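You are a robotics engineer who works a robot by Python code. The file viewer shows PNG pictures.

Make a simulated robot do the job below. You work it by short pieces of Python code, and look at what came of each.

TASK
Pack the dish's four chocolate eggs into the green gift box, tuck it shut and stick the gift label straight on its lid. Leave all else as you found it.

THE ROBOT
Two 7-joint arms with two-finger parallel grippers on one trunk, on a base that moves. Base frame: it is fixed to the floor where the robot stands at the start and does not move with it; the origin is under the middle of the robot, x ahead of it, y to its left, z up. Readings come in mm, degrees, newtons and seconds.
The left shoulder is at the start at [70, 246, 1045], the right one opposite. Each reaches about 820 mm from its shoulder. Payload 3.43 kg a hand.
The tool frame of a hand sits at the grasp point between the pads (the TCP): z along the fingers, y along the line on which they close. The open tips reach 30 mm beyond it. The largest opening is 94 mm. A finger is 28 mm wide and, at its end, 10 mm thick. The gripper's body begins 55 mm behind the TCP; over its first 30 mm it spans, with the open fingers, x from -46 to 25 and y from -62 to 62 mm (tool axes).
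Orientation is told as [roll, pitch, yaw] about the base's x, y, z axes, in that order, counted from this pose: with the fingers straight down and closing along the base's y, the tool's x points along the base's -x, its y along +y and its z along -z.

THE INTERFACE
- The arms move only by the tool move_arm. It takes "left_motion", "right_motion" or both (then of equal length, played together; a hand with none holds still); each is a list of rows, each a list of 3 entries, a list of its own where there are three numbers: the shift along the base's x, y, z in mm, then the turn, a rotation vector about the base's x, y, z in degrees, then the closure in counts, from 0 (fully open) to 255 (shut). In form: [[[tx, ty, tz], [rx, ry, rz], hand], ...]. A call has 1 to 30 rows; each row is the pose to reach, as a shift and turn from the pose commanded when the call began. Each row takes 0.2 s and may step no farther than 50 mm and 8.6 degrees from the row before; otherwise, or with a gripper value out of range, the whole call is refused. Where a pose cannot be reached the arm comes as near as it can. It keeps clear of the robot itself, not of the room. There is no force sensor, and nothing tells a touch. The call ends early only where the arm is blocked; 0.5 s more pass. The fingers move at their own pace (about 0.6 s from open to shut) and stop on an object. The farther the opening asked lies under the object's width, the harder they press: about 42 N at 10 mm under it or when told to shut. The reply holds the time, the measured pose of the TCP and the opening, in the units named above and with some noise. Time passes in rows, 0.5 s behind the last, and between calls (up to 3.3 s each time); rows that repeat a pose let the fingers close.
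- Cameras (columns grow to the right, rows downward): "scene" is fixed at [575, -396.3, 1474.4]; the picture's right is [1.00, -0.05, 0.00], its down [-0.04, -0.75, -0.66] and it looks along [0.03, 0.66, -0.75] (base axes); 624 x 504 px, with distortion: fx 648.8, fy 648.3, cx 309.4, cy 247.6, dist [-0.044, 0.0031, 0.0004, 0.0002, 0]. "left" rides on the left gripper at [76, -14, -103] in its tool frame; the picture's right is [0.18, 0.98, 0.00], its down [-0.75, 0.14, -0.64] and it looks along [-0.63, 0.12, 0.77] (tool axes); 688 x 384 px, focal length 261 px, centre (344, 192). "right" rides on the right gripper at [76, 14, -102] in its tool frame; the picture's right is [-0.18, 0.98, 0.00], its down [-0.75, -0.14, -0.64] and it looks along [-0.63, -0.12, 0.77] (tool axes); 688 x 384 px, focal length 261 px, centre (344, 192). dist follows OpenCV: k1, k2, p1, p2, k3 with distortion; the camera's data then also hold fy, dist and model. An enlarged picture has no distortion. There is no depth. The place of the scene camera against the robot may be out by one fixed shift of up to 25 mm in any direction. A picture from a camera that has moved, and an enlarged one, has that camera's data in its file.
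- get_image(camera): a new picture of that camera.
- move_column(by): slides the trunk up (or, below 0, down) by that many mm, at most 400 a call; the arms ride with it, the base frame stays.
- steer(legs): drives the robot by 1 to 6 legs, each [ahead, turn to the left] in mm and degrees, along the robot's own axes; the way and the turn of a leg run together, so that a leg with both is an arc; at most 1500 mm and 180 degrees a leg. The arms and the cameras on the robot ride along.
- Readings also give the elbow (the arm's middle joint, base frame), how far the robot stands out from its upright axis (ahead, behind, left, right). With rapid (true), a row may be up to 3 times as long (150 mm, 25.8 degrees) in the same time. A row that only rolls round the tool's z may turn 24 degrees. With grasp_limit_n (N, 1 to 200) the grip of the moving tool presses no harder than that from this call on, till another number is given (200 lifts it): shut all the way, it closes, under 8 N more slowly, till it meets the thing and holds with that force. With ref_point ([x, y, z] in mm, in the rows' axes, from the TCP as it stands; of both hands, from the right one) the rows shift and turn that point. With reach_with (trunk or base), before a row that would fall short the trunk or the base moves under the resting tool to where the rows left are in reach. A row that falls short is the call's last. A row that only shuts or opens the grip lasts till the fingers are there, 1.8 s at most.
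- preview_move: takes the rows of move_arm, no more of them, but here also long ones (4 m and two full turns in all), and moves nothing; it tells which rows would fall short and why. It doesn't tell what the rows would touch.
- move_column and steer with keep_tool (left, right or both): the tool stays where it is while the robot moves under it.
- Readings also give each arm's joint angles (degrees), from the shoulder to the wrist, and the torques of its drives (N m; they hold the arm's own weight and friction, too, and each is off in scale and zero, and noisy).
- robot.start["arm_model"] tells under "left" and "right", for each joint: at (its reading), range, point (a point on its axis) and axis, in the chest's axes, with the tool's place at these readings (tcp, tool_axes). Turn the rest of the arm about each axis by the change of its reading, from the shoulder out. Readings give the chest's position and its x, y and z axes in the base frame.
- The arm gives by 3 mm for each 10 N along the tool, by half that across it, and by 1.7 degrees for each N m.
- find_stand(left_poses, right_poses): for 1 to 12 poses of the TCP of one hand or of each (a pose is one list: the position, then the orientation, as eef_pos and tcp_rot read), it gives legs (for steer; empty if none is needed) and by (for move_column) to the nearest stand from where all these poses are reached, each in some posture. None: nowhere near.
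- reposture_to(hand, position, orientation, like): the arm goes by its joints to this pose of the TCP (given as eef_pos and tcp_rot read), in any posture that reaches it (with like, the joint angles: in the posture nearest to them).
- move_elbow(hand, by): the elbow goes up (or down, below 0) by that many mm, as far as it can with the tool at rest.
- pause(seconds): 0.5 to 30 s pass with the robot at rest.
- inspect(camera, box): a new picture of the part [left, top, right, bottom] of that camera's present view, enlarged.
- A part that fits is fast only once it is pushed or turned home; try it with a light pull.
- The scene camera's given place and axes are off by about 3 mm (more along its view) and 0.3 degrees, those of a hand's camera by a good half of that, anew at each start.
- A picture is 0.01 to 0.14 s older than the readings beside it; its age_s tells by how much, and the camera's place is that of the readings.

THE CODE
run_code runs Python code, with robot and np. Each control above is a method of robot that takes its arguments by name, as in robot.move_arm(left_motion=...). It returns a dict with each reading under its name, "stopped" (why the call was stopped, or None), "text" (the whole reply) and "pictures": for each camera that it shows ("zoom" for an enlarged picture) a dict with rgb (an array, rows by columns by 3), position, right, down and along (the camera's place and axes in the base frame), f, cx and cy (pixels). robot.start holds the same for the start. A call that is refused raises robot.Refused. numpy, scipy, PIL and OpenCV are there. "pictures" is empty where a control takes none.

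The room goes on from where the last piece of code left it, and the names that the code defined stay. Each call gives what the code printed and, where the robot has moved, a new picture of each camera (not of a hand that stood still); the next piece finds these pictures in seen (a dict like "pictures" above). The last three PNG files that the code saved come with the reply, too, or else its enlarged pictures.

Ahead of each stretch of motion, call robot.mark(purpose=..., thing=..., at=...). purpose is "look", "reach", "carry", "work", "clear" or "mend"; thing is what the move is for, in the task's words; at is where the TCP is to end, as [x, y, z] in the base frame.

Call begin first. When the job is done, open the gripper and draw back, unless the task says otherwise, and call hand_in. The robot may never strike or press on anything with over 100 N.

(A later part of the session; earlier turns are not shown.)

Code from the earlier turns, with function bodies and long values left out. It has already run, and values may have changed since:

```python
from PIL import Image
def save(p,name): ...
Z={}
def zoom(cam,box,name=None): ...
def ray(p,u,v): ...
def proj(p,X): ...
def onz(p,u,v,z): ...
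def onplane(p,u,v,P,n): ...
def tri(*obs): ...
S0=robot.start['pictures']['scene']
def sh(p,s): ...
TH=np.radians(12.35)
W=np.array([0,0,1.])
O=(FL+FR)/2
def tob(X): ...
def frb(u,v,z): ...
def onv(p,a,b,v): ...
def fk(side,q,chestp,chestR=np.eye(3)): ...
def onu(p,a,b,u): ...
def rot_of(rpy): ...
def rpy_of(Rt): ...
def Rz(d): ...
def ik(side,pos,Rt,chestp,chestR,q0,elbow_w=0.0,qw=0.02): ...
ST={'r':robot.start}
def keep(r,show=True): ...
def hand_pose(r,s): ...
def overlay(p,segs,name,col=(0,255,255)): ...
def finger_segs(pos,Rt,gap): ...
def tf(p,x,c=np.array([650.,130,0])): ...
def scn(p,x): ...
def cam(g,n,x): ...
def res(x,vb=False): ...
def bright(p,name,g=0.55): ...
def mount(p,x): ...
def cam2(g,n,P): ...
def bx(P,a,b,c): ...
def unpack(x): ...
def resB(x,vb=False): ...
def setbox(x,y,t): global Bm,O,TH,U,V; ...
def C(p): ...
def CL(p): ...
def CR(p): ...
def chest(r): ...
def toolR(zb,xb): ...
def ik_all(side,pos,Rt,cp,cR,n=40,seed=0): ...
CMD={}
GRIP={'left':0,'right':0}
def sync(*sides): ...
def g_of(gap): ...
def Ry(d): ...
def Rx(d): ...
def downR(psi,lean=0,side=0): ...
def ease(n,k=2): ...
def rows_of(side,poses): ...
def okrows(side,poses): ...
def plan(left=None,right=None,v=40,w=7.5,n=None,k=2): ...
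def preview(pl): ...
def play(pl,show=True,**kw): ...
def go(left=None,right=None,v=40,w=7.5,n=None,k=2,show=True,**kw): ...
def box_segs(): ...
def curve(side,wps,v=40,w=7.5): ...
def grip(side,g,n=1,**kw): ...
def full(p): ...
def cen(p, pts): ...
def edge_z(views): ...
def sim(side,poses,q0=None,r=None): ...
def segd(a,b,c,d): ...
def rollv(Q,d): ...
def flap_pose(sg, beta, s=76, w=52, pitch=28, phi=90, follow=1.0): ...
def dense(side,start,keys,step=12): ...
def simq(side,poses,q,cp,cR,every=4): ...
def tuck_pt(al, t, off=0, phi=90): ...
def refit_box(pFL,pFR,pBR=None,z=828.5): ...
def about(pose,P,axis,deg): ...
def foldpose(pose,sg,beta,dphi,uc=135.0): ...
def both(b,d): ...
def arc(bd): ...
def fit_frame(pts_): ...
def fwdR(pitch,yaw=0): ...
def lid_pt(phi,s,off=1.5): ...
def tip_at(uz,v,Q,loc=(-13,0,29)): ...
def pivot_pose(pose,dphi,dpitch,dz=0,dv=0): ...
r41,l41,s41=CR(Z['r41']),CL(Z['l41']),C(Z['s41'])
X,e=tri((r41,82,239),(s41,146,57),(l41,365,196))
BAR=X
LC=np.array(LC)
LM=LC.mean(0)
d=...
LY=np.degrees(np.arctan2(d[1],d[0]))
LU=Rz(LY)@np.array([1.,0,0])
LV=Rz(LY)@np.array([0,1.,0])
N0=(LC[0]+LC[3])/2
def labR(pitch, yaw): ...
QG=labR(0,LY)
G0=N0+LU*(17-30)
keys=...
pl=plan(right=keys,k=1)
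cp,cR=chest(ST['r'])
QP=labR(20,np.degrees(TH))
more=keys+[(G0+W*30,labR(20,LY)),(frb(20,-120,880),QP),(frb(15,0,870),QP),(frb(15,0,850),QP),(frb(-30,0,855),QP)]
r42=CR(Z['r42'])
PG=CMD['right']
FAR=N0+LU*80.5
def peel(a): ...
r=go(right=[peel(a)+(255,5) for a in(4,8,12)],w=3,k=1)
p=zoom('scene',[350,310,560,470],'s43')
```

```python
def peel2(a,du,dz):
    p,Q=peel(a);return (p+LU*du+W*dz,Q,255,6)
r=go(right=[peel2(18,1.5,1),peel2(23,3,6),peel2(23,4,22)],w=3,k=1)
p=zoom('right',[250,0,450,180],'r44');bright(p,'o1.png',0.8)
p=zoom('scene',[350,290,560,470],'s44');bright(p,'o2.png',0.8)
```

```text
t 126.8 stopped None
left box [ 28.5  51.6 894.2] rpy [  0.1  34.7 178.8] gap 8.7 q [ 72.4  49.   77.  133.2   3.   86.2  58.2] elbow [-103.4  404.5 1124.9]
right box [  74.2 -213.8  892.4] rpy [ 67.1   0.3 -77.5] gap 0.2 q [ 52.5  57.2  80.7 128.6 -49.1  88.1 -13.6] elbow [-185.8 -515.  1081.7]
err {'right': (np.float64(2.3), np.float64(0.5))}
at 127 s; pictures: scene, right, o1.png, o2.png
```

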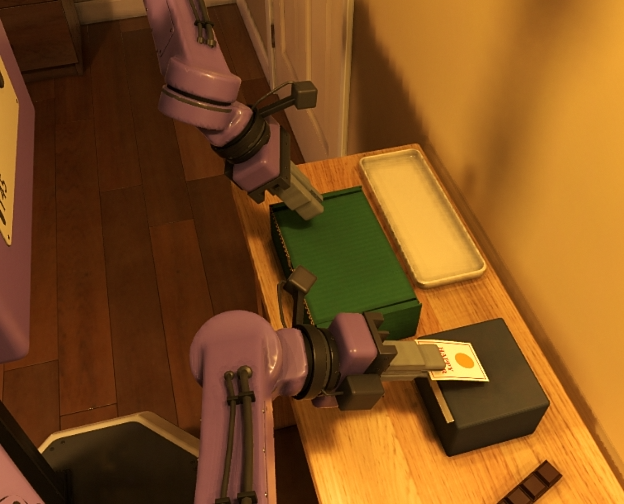

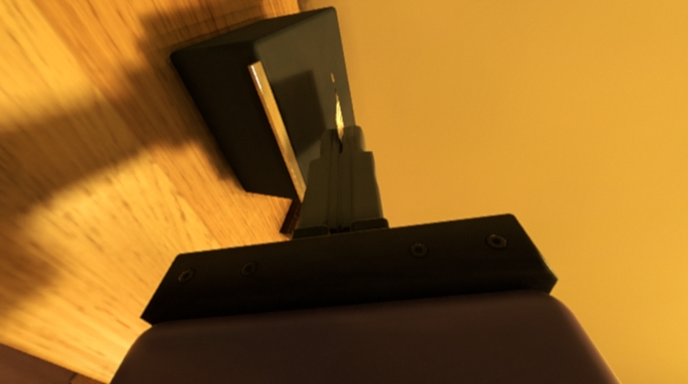

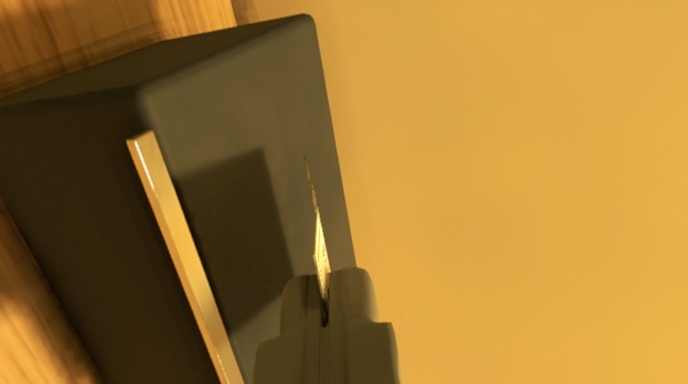

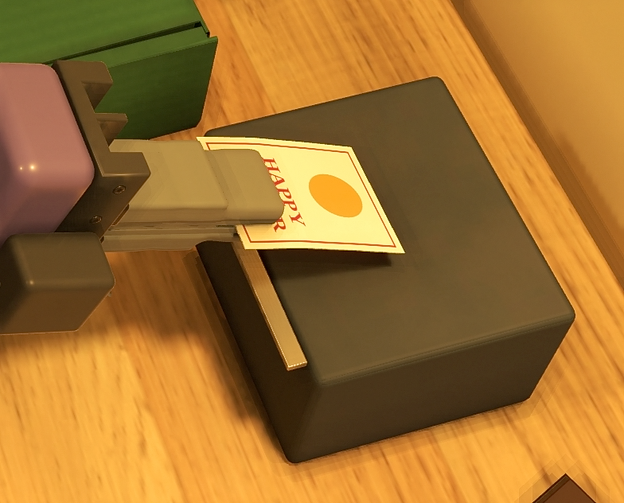

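```python
r44,s44=CR(Z['r44']),C(Z['s44'])
pos,Rt=hand_pose(ST['r'],'right')
X,e=tri((r44,305,156),(s44,352,146));print('far-left',tob(X),e,'tool',(X-pos)@Rt)
for nm,a,b,x in [('far-left',352,146,25.5),('far-right',404,252,-24.8),('near-left',196,138,25.5),('near-right',245,248,-24.8)]:
    Y=onplane(s44,a,b,pos+Rt[:,0]*x,Rt[:,0]);print(nm,tob(Y),(Y-pos)@Rt)
s40=C(Z['s40'])
fit_frame([(onz(s40,221,479,761),(0.8,-110.2)),(onz(s40,483,412,761),(135.6,-110.2)),(onz(s40,501,327,828.5),(136.3,-110.2)),(onz(s40,342,15,828.5),(136.3,110.2)),(onz(s40,218,399,828.5),(0,-110.2)),(onz(s40,99,66,828.5),(0,110.2))])
lf=CL(seen['left']);print('left cam corners',[tob(onz(lf,a,b,828.5)) for a,b in[(231,28),(533,10),(537,190),(259,224)]],np.degrees(TH))
QP=labR(23,np.degrees(TH))
def tipR(u,z,v=0,Q=None): 
    Q=QP if Q is None else Q;return frb(u,v,z)-Q[:,2]*30
QV=fwdR(90,0);print(tob(O+QV[:,2]),tob(O+QV[:,0]))
kr=[(tipR(85,895,-170),labR(23,LY+0.3),255),(tipR(62,895,-60),QP),(tipR(56,880,0),QP,None,20)]
kl=[(frb(70,75,915),fwdR(70,-12),g_of(14)),(frb(108,62,915),fwdR(88,-3))]
pl=plan(left=kl,right=kr,v=30,k=2);preview(pl)
cp,cR=chest(ST['r'])
print(simq('left',dense('left',CMD['left'],kl+[(frb(95,0,860),QV),(frb(45,0,860),QV)]),np.array(ST['r']['left_joint angles']),cp,cR,3)[1:])
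```

```text
far-left [ 158.5 -189.9  850.3] [0.1 0.1] tool [25.3 -6.3 93.6]
far-left [ 158.7 -189.7  850. ] [25.5 -6.5 93.9]
far-right [ 156.4 -239.9  850.2] [-24.8  -6.6  92.5]
near-left [  86.4 -188.5  885.4] [25.5 -2.  13.5]
near-right [  84.6 -238.8  886.8] [-24.8  -0.8  12.1]
moved [0. 0. 0.] dyaw 0.0 res 0.9
left cam corners [array([136.8, 107.4, 828.5]), array([ 137.4, -113.7,  828.5]), array([   0.4, -113.2,  828.5]), array([  1.3, 107.9, 828.5])] 13.591393280543166
[ 0.  0. -1.] [ 1. -0.  0.]
11 rows: every row is in reach
     [ 42.  60. 903.] [ 74.  51.  80. 131.  13.  86.  54.] 0.0 [-108.  408. 1134.]
     [ 78.  75. 915.] [ 78.  47.  85. 119.  34.  89.  41.] 0.0 [ -93.  396. 1148.]
     [107.  65. 915.] [ 80.  39.  87. 103.  47.  97.  34.] 0.0 [ -66.  360. 1150.]
     [101.  12. 871.] [75. 27. 86. 93. 46. 96. 39.] 0.0 [ -46.  308. 1123.]
     [ 45.  -0. 860.] [ 73.  29.  85. 103.  42.  97.  48.] 0.0 [ -52.  315. 1112.]
(np.float64(0.0), 13, 10)
at 127 s; pictures: scene
```

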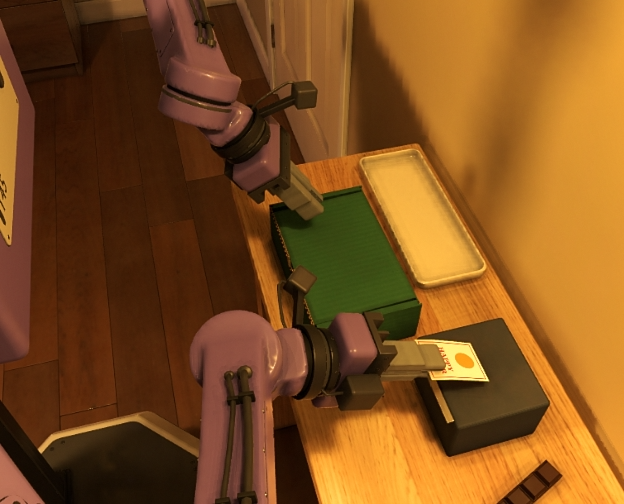

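```python
kr=[(tipR(88,893,-170),labR(23,LY+0.3),255),(tipR(62,892,-60),QP),(tipR(55,872,-1.5),QP,None,20)]
robot.mark(purpose='carry',thing='gift label',at=tipR(48,843,-1.5).round().tolist())
r=go(left=kl,right=kr,v=30,k=2)
p=zoom('scene',[270,190,430,340],'s45');bright(p,'o1.png',0.8)
p=zoom('left',[180,0,660,300],'l45');bright(p,'o2.png',0.8)
p=zoom('right',[200,0,450,200],'r45');bright(p,'o3.png',0.8)
```

```text
t 129.4 stopped None
left box [107.9  63.4 917.1] rpy [   0.1    1.9 -169.2] gap 13.6 q [ 81.5  37.   86.3 100.8  50.   98.1  33.2] elbow [ -61.5  354.5 1154.3]
right box [ 26.7   0.6 879.5] rpy [ 66.5  -0.1 -76.6] gap 0.2 q [ 48.3  13.9  79.2 109.6 -62.4 121.1 -34.2] elbow [-109.6 -328.4 1002.7]
err {'left': (np.float64(2.5), np.float64(0.2)), 'right': (np.float64(4.8), np.float64(0.5))}
at 129 s; pictures: scene, right, left, o1.png, o2.png, o3.png
```

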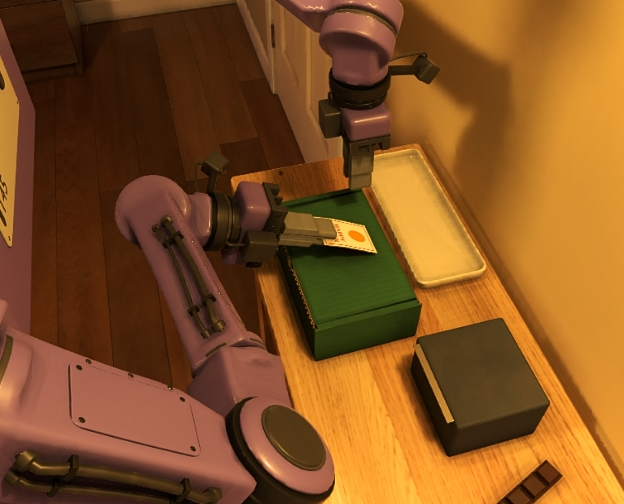

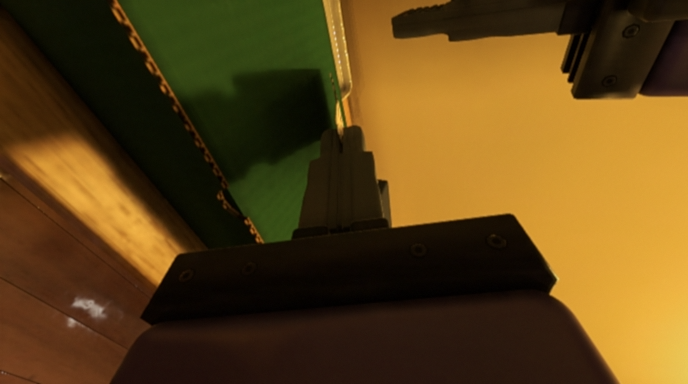

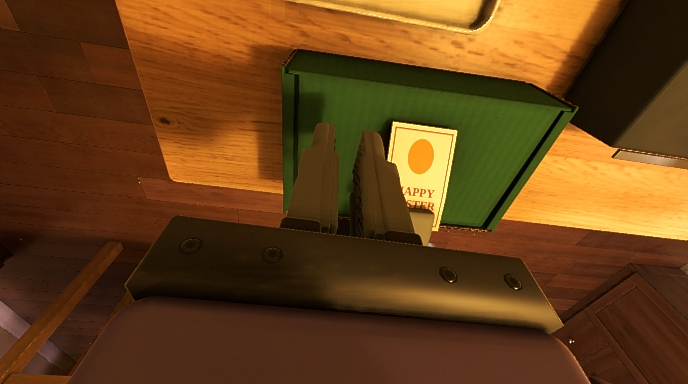

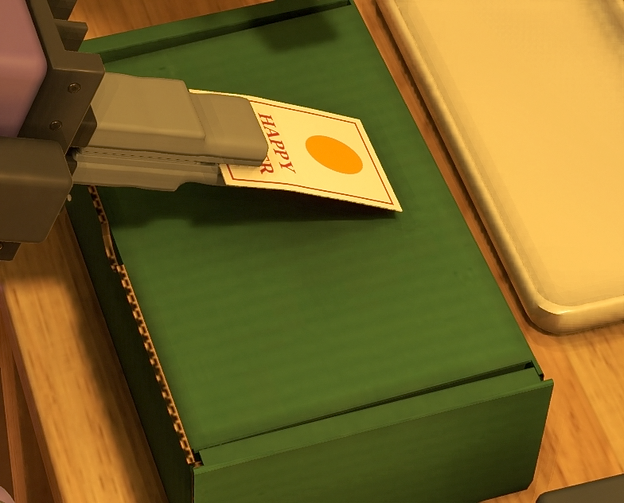

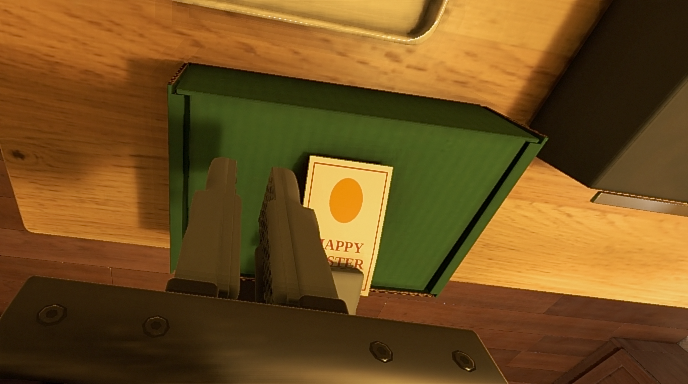

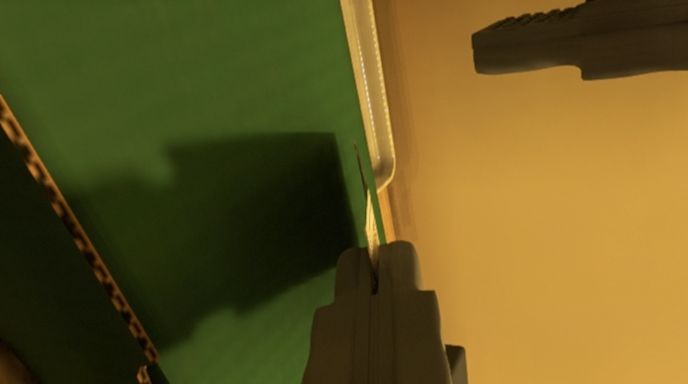

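```python
s45,l45,r45=C(Z['s45']),CL(Z['l45']),CR(Z['r45'])
p=zoom('left',[370,100,480,240],'l46');bright(p,'o1.png',0.8)
print('box by left cam',[tob(onz(l45,a,b,828.5)) for a,b in[(168,84),(548,137),(436,296),(171,272)]])
print('box by scene',[tob(onz(s45,a,b,828.5)) for a,b in[(553,381),(194,470)]])
A=tri((s45,360,120),(l45,309,155),(r45,355,143));B=tri((s45,402,211),(l45,393,166));Cn=tri((s45,226,184),(l45,367,296))
for X,e in(A,B,Cn): print(tob(X),e)
z=(A[0][2]+B[0][2])/2
for p,(a,b),(c,d) in[(s45,(360,120),(402,211)),(l45,(309,155),(393,166))]:
    x,y=tob(onz(p,a,b,z)),tob(onz(p,c,d,z));print(x,y,'far edge yaw',np.degrees(np.arctan2(-(x-y)[0],(x-y)[1])).round(2))
d=tob(B[0])-tob(Cn[0]);print('side yaw',np.degrees(np.arctan2(d[1],d[0])))
```

```text
box by left cam [array([134.2, 110.5, 828.5]), array([ 134.6, -112.4,  828.5]), array([  -2.8, -111.6,  828.5]), array([ -3.3, 109.9, 828.5])]
box by scene [array([ 136.7, -109.5,  828.5]), array([   0.2, -109.4,  828.5])]
[109.   25.7 837.8] [0.9 2.3 2.3]
[108.9 -23.6 837.6] [0.4 0.4]
[ 37.5 -22.7 875.7] [1. 1.]
[110.   26.  837.7] [109.3 -24.  837.7] far edge yaw -0.89
[108.8  28.1 837.7] [108.6 -23.4 837.7] far edge yaw -0.21
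side yaw -0.7541069032135529
at 129 s; pictures: o1.png
```

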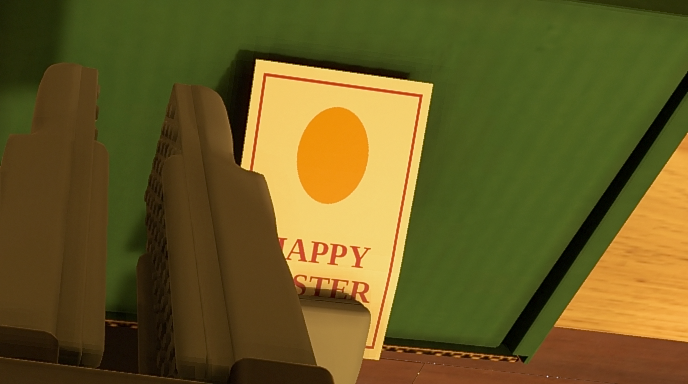

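```python
QP=labR(23,np.degrees(TH)+0.6)
kr=[(tipR(55,863,-3.6),QP,255,5),(tipR(51.5,855,-3.6),QP,None,5),(tipR(48.5,847,-3.6),QP,None,5)]
kl=[(frb(100,25,905),QV,None),(frb(96,-2,888),QV,None)]
r=go(left=kl,right=kr,v=20,k=1)
p=zoom('scene',[270,190,430,340],'s46');bright(p,'o1.png',0.8)
p=zoom('left',[180,0,520,260],'l47');bright(p,'o2.png',0.8)
p=zoom('right',[250,20,450,180],'r46');bright(p,'o3.png',0.7)
```

```text
t 131.1 stopped None
left box [ 96.5  -1.6 888.5] rpy [   0.    -0.3 -166.3] gap 13.6 q [77.2 25.5 86.8 93.4 47.9 98.8 40.1] elbow [ -38.2  301.7 1131.1]
right box [ 21.1  -3.7 854.3] rpy [ 66.7   0.1 -76.1] gap 0.2 q [ 46.8  14.4  76.9 107.4 -62.8 118.2 -29.9] elbow [-116.1 -333.2  988.7]
err {'left': (np.float64(0.8), np.float64(0.3)), 'right': (np.float64(4.4), np.float64(0.4))}
at 131 s; pictures: scene, right, left, o1.png, o2.png, o3.png
```

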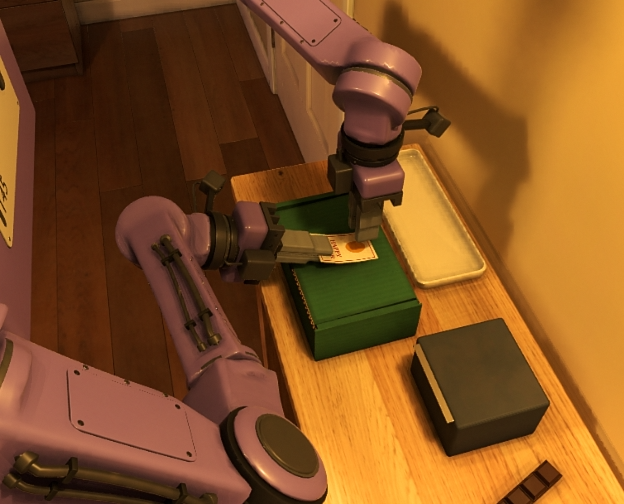

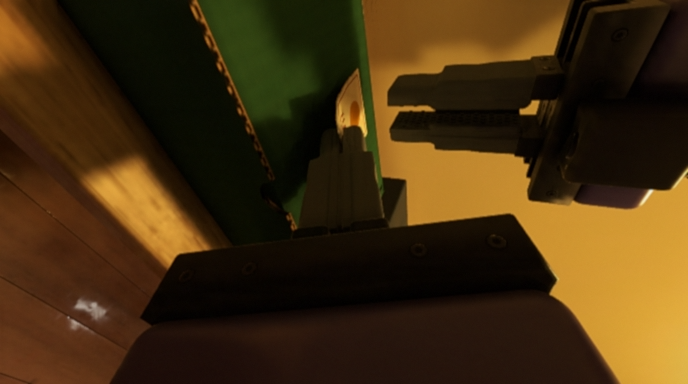

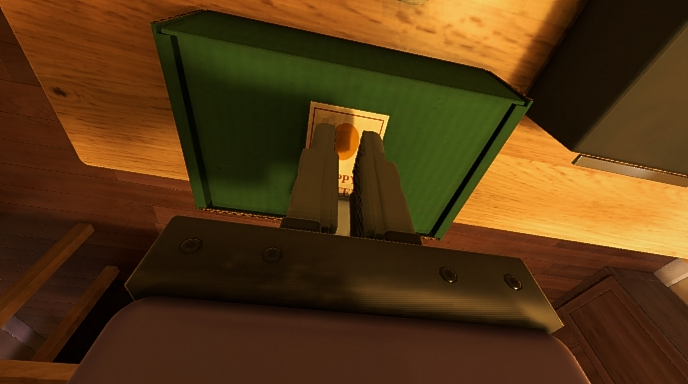

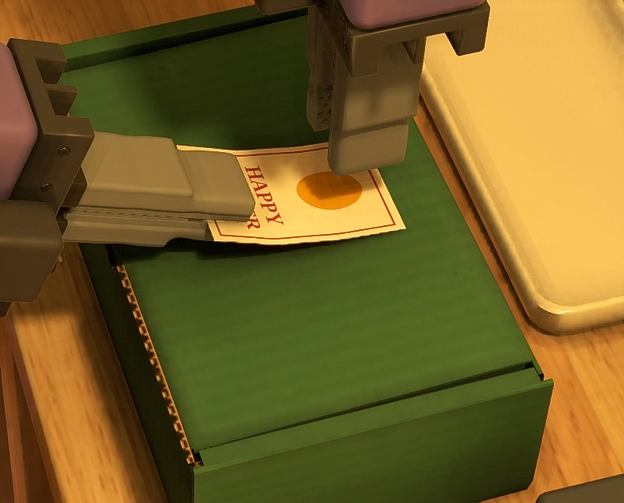

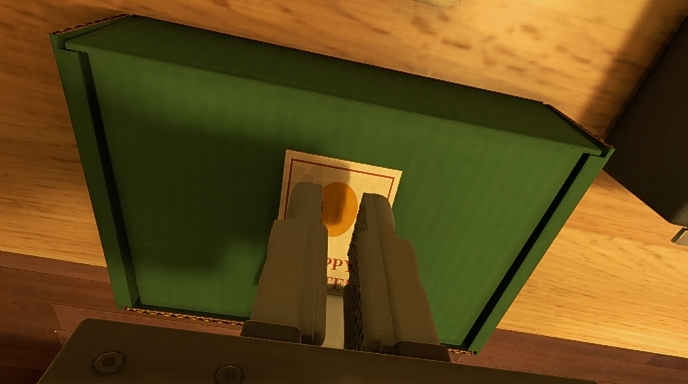

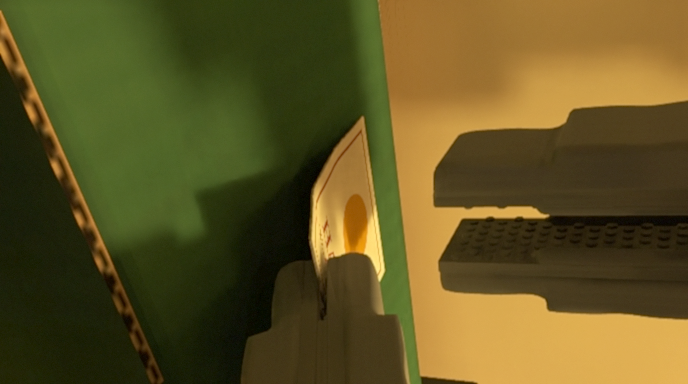

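```python
s46,l47,r46=C(Z['s46']),CL(Z['l47']),CR(Z['r46'])
cb=[tob(onz(l47,a,b,828.5)) for a,b in[(50,33),(614,148),(475,355),(117,308)]];print(cb)
byaw=np.degrees(np.arctan2(-((cb[0]-cb[1])[0]+(cb[3]-cb[2])[0]),(cb[0]-cb[1])[1]+(cb[3]-cb[2])[1]))
x,y=tob(onz(l47,286,149,829)),tob(onz(l47,403,170,829));lyaw=np.degrees(np.arctan2(-(x-y)[0],(x-y)[1]));print(x,y,'label yaw',lyaw,'box yaw',byaw)
print(tob(tri((s46,405,228),(l47,403,170))[0]),tob(tri((r46,363,116),(l47,286,149))[0]))
assert abs(lyaw-byaw)<1.5
robot.mark(purpose='work',thing='gift label',at=frb(96,-2,857).round().tolist())
r=go(left=[(frb(96,-2,866),QV,None,12),(frb(96,-2,857),QV,None,4)],k=1);print(r['left_joint torques'])
p=zoom('scene',[270,190,430,340],'s47');bright(p,'o1.png',0.8)
p=zoom('right',[250,20,450,180],'r47');bright(p,'o3.png',0.7)
```

```text
[array([136.1, 110.3, 828.5]), array([ 136.4, -111.6,  828.5]), array([  -1.6, -110.4,  828.5]), array([ -0.6, 110.4, 828.5])]
[110.5  24.1 829. ] [110.7 -27.  829. ] label yaw 0.2798622467303047 box yaw -0.09203944507367369
[110.6 -26.6 829.8] [110.6  23.1 830.1]
t 132.7 stopped None
left box [ 98.5   0.  860.3] rpy [   0.2   -0.1 -166.4] gap 13.6 q [74.5 24.8 85.8 91.3 46.8 95.5 40.8] elbow [ -43.2  297.6 1116.7]
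right box [ 20.8  -3.1 854.1] rpy [ 66.7   0.1 -76.1] gap 0.2 q [ 46.7  14.3  76.8 107.3 -62.8 118.  -29.7] elbow [-116.1 -333.2  988.7]
err {'left': (np.float64(4.6), np.float64(0.2))}
[12.67, 0.62, 6.12, 0.98, 0.0, 0.24, 0.16]
at 133 s; pictures: scene, left, o1.png, o3.png
```

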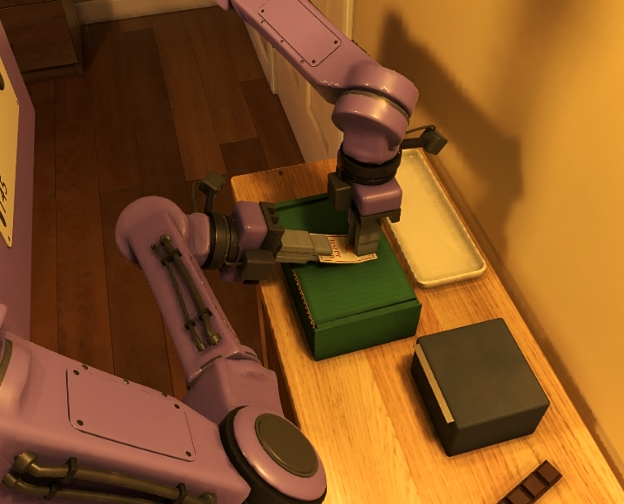

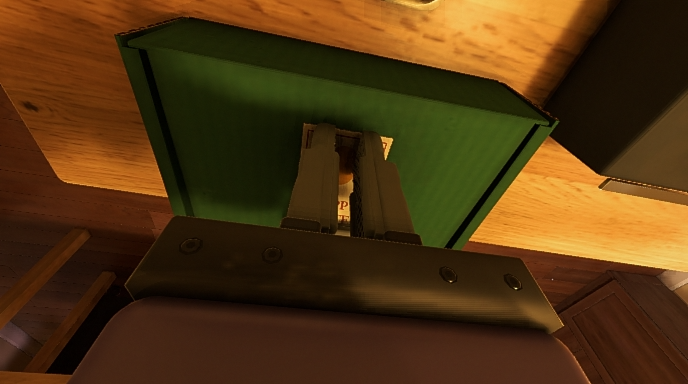

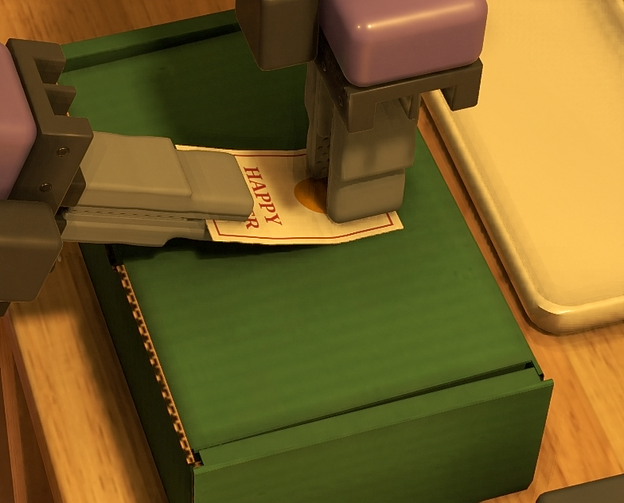

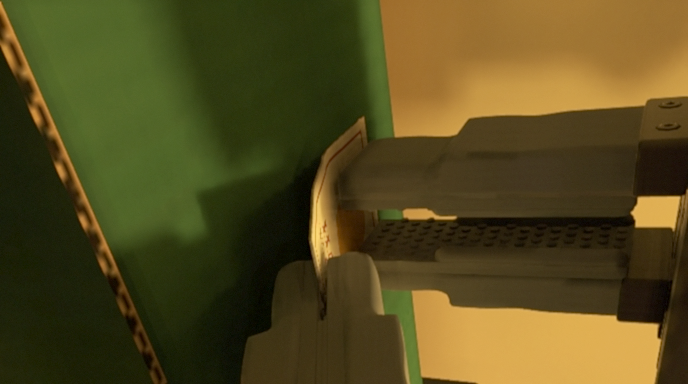

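```python
t0=np.array(ST['r']['left_joint torques'])
pR,QR_=CMD['right']
pl={'left':[(frb(96,-2,855),QV,GRIP['left'])]*3,'right':[(pR+W*(1+i),QR_,g_of(7)) for i in range(3)]}
r=play(pl,grasp_limit_n=15);print(t0,r['left_joint torques'])
robot.mark(purpose='clear',thing='gift label',at=frb(-45,-75,890).round().tolist())
p1=CMD['right'][0]
r=go(right=[(p1-QR_[:,2]*14-W*2,QR_,None,6),(p1-QR_[:,2]*32-W*4,QR_,None,9)],k=1)
p=zoom('scene',[270,190,430,340],'s48');bright(p,'o1.png',0.8)
p=zoom('right',[250,20,450,180],'r48');bright(p,'o3.png',0.7)
```

```text
t 133.9 stopped None
left box [ 98.3   0.2 860.2] rpy [   0.2   -0.1 -166.4] gap 13.6 q [74.4 24.7 85.8 91.1 46.8 95.5 40.7] elbow [ -43.2  297.6 1116.7]
right box [ 19.1  -3.2 859.3] rpy [ 66.7   0.2 -76. ] gap 6.9 q [ 47.1  14.5  77.  108.1 -62.7 118.6 -30.3] elbow [-115.6 -333.7  993.3]
err {'left': (np.float64(6.1), np.float64(0.2)), 'right': (np.float64(3.1), np.float64(0.4))}
[12.7  0.6  6.1  1.   0.   0.2  0.2] [12.16, 0.14, 5.23, 0.43, -0.17, -0.15, 0.11]
t 135.8 stopped None
left box [ 98.3   0.2 860.2] rpy [   0.2   -0.1 -166.3] gap 13.6 q [74.3 24.7 85.7 91.  46.7 95.4 40.7] elbow [ -44.   297.2 1118.5]
right box [ -9.4  -3.7 867. ] rpy [ 66.7   0.2 -76. ] gap 6.9 q [ 46.1  13.9  75.1 111.8 -68.6 126.1 -34.9] elbow [-118.9 -333.8  989. ]
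err {'right': (np.float64(3.4), np.float64(0.4))}
at 136 s; pictures: scene, right, o1.png, o3.png
```

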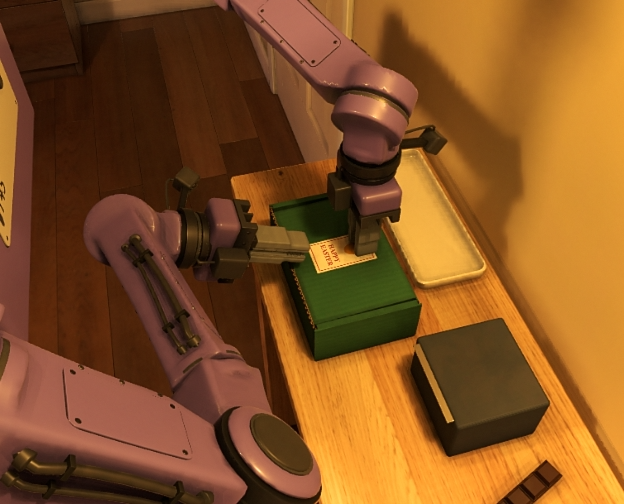

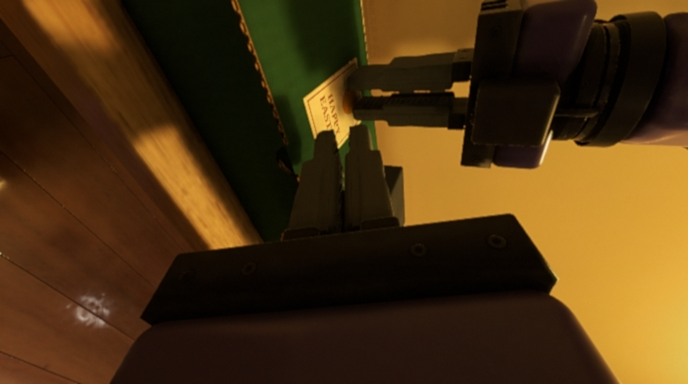

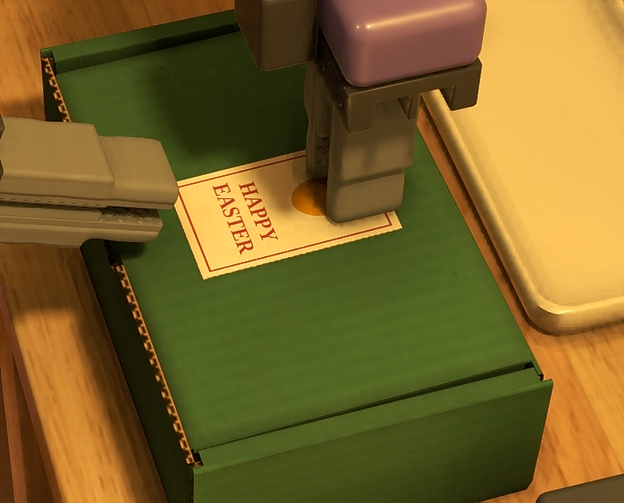

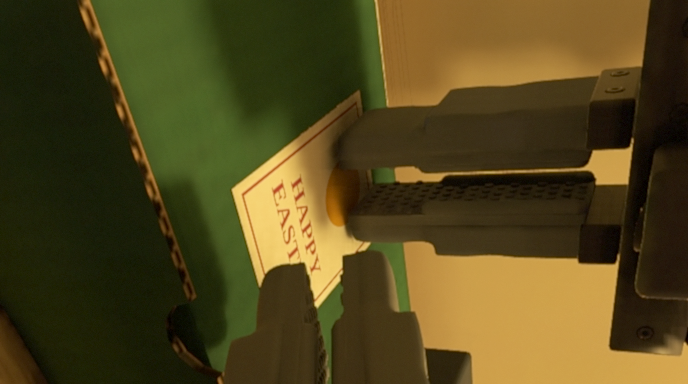

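```python
gl=GRIP['left']
kr=[(frb(-32,-25,885),QR_,None),(frb(-35,-110,900),labR(18,np.degrees(TH)+8),0),(frb(-25,-190,905),labR(15,np.degrees(TH)+12),0)]
kl=[(frb(96,-2,866),QV,None,6),(frb(82,-3,871),QV,None,12),(frb(68,-3.5,866),QV,None,12),(frb(68,-3.5,854.5),QV,None,4)]
pl=plan(left=kl,right=kr,v=28,k=1);preview(pl)
robot.mark(purpose='work',thing='gift label',at=frb(68,-3.5,854.5).round().tolist())
r=play(pl);print(r['left_joint torques'])
robot.mark(purpose='work',thing='gift label',at=frb(41,-3.5,854).round().tolist())
r=go(left=[(frb(68,-3.5,865),QV,None,6),(frb(54,-3.5,870),QV,None,12),(frb(41,-3.5,865),QV,None,12),(frb(41,-3.5,854),QV,None,4)],k=1);print(r['left_joint torques'])
p=zoom('scene',[270,190,430,340],'s49');bright(p,'o1.png',0.8)
p=zoom('scene',[295,295,365,355],'s50');bright(p,'o2.png',0.6)
```

```text
9 rows: every row is in reach
t 138.0 stopped None
left box [ 68.5  -2.2 859.9] rpy [   0.     0.2 -166.3] gap 13.6 q [73.9 26.7 84.9 97.5 45.  95.5 45.5] elbow [ -48.2  304.1 1114.8]
right box [ -25.1 -188.   902.3] rpy [ 74.2   0.1 -64.7] gap 94.1 q [ 61.5  60.4  54.6 139.7 -74.6  93.7  -8.6] elbow [-189.1 -527.3 1100.2]
err {'left': (np.float64(5.6), np.float64(0.2)), 'right': (np.float64(3.3), np.float64(0.9))}
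[10.59, -0.02, 3.98, 0.95, 0.19, 0.24, 0.16]
t 139.9 stopped None
left box [ 39.7  -2.2 859.4] rpy [   0.     0.  -166.2] gap 13.6 q [ 73.4  28.2  83.9 103.4  43.3  96.   49.9] elbow [ -48.3  311.  1116.2]
right box [ -24.6 -187.8  902.3] rpy [ 74.2  -0.1 -64.5] gap 94.1 q [ 61.5  60.3  54.6 139.6 -74.6  93.9  -8.8] elbow [-189.1 -527.3 1100.2]
err {'left': (np.float64(5.7), np.float64(0.2))}
[10.56, -1.37, 4.66, 0.89, 0.14, -0.2, 0.11]
at 140 s; pictures: scene, right, left, o1.png, o2.png
```

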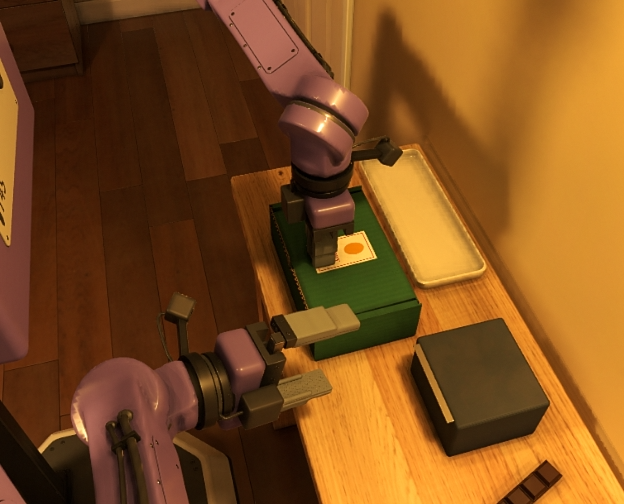

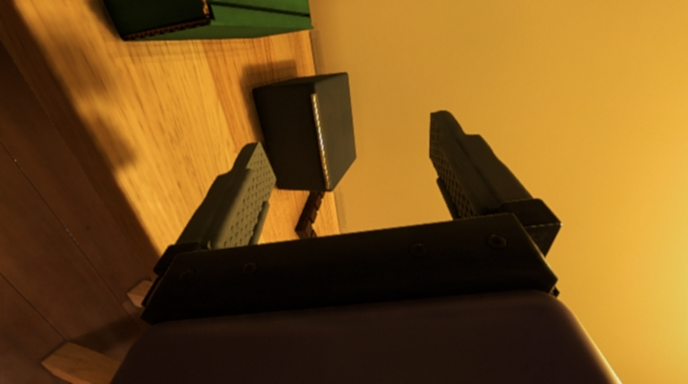

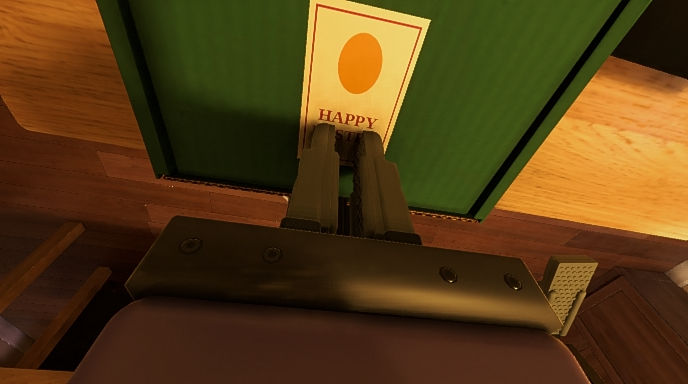

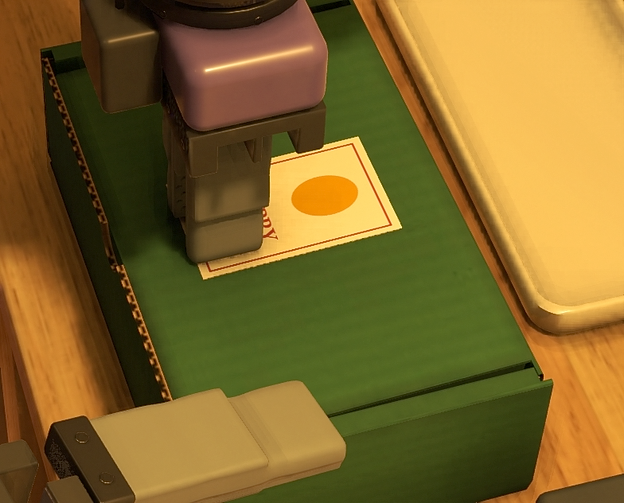

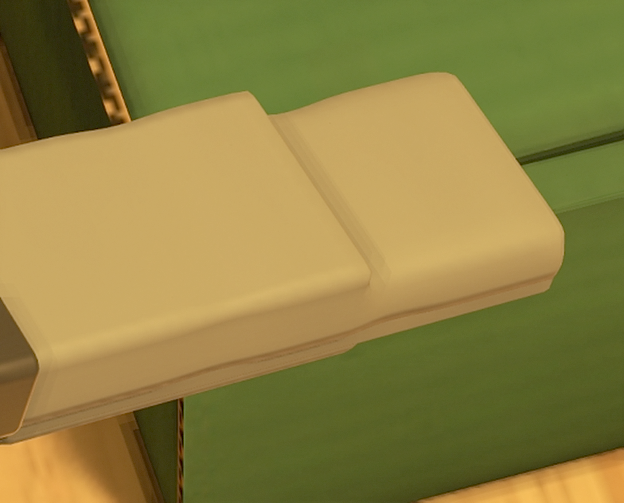

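```python
robot.mark(purpose='clear',thing='gift box',at=frb(60,150,960).round().tolist())
pl=plan(left=[(frb(41,-3,880),QV,None,12),(frb(50,50,935),fwdR(88,-3),0),(frb(60,150,960),fwdR(85,-10),0)],v=35,k=1);preview(pl)
r=play(pl)
p=zoom('scene',[260,180,440,370],'s51');Image.fromarray(p['rgb']).save('o1.png')
p=zoom('left',[330,0,688,260],'l51');bright(p,'o2.png',0.8)
p=zoom('scene',[295,220,395,290],'s52');bright(p,'o3.png',0.9)
```

```text
9 rows: every row is in reach
t 142.1 stopped None
left box [ 61.9 149.9 960.5] rpy [   0.2    4.8 -175.8] gap 93.9 q [ 86.7  58.7  85.9 120.5  51.1  98.5  24.2] elbow [-128.7  434.7 1184.1]
right box [ -25.1 -189.6  902.5] rpy [ 74.1   0.  -64.7] gap 94.1 q [ 61.5  60.3  54.6 139.6 -74.6  93.9  -8.8] elbow [-189.1 -527.3 1100.2]
err {'left': (np.float64(1.9), np.float64(0.7))}
at 142 s; pictures: scene, left, o1.png, o2.png, o3.png
```

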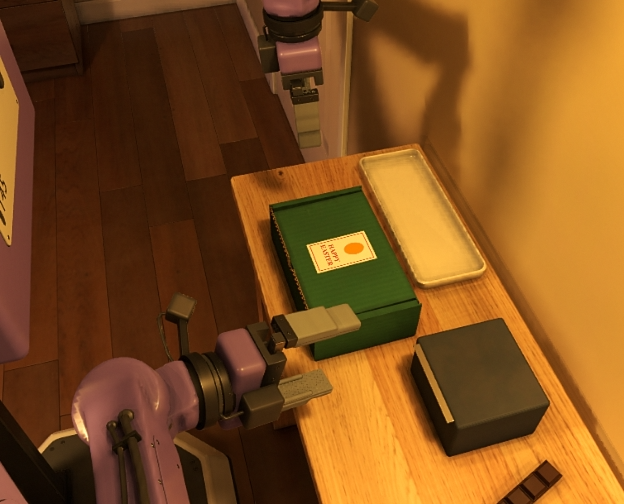

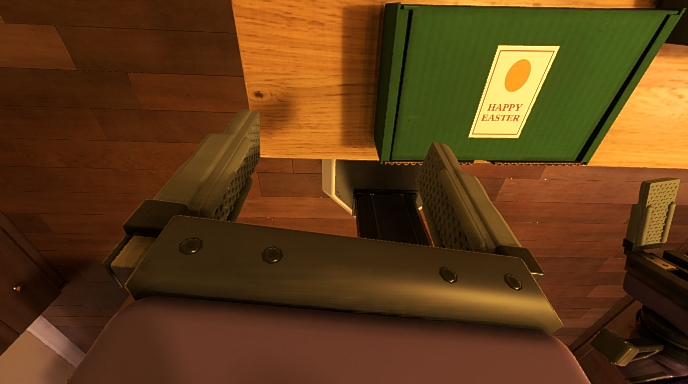

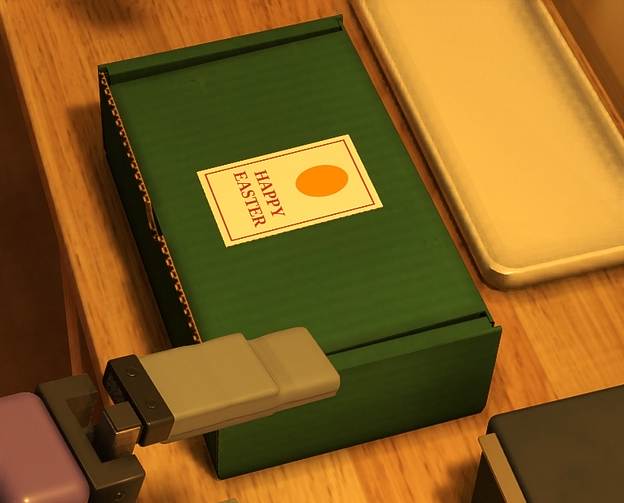

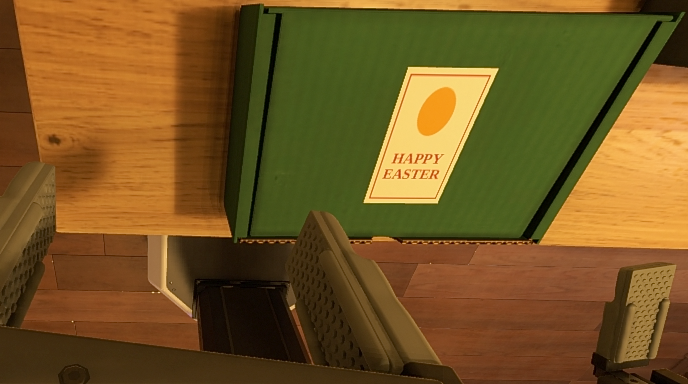

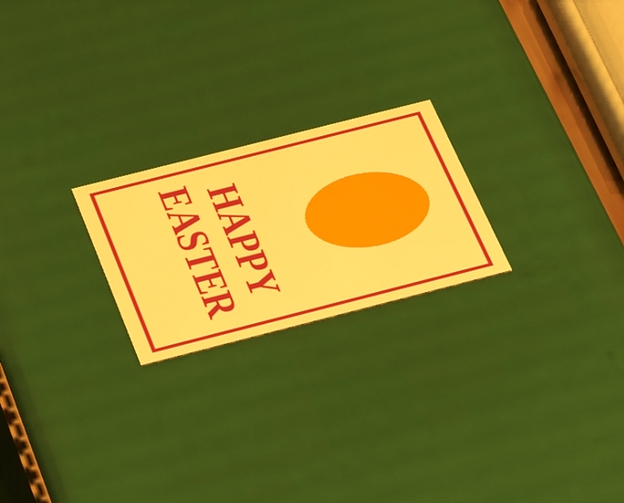

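```python
s52,l51=C(Z['s52']),CL(Z['l51'])
for nm,p,cs in [('scene',s52,[(72,188),(430,100),(512,270),(141,365)]),('left',l51,[(364,202),(408,67),(499,68),(438,203)])]:
    c=np.array([tob(onz(p,a,b,828)) for a,b in cs]);d=(c[1]-c[0])+(c[2]-c[3]);d2=(c[0]-c[3])+(c[1]-c[2])
    print(nm,'centre',c.mean(0),'yaw',np.degrees(np.arctan2(d[1],d[0])).round(2),np.degrees(np.arctan2(-d2[0],d2[1])).round(2),'size',np.linalg.norm(d).round(1)/2,np.linalg.norm(d2).round(1)/2)
print('box by left',[tob(onz(l51,a,b,828.5)) for a,b in[(260,5),(685,14),(539,244),(234,243)]])
now=robot.get_image(camera='scene')['pictures']['scene']['rgb']
Image.fromarray(np.hstack([S0['rgb'][120:,220:],now[120:,220:]])).resize((1616,768),Image.LANCZOS).save('o1.png')
```

```text
scene centre [ 69.4  -0.3 828. ] yaw 1.62 -0.03 size 81.2 50.4
left centre [ 69.7  -2.6 828. ] yaw -0.86 0.09 size 79.65 50.85
box by left [array([135.5, 108.2, 828.5]), array([ 135.8, -114.1,  828.5]), array([  -0.8, -114.2,  828.5]), array([ -1.7, 107.7, 828.5])]
at 142 s; pictures: o1.png
```

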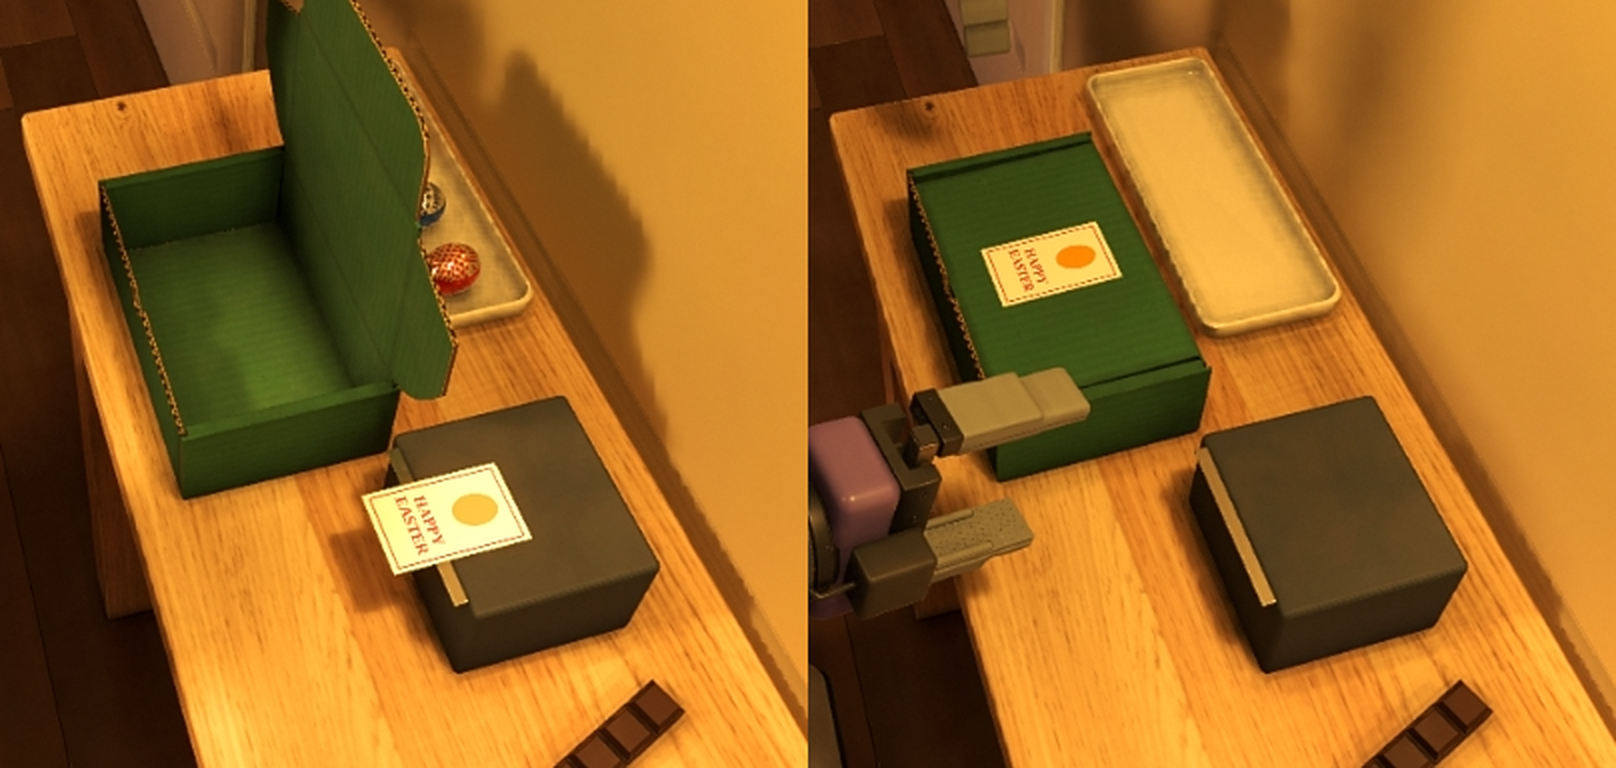

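Request:
hand_in()

```text
Handed in.
```

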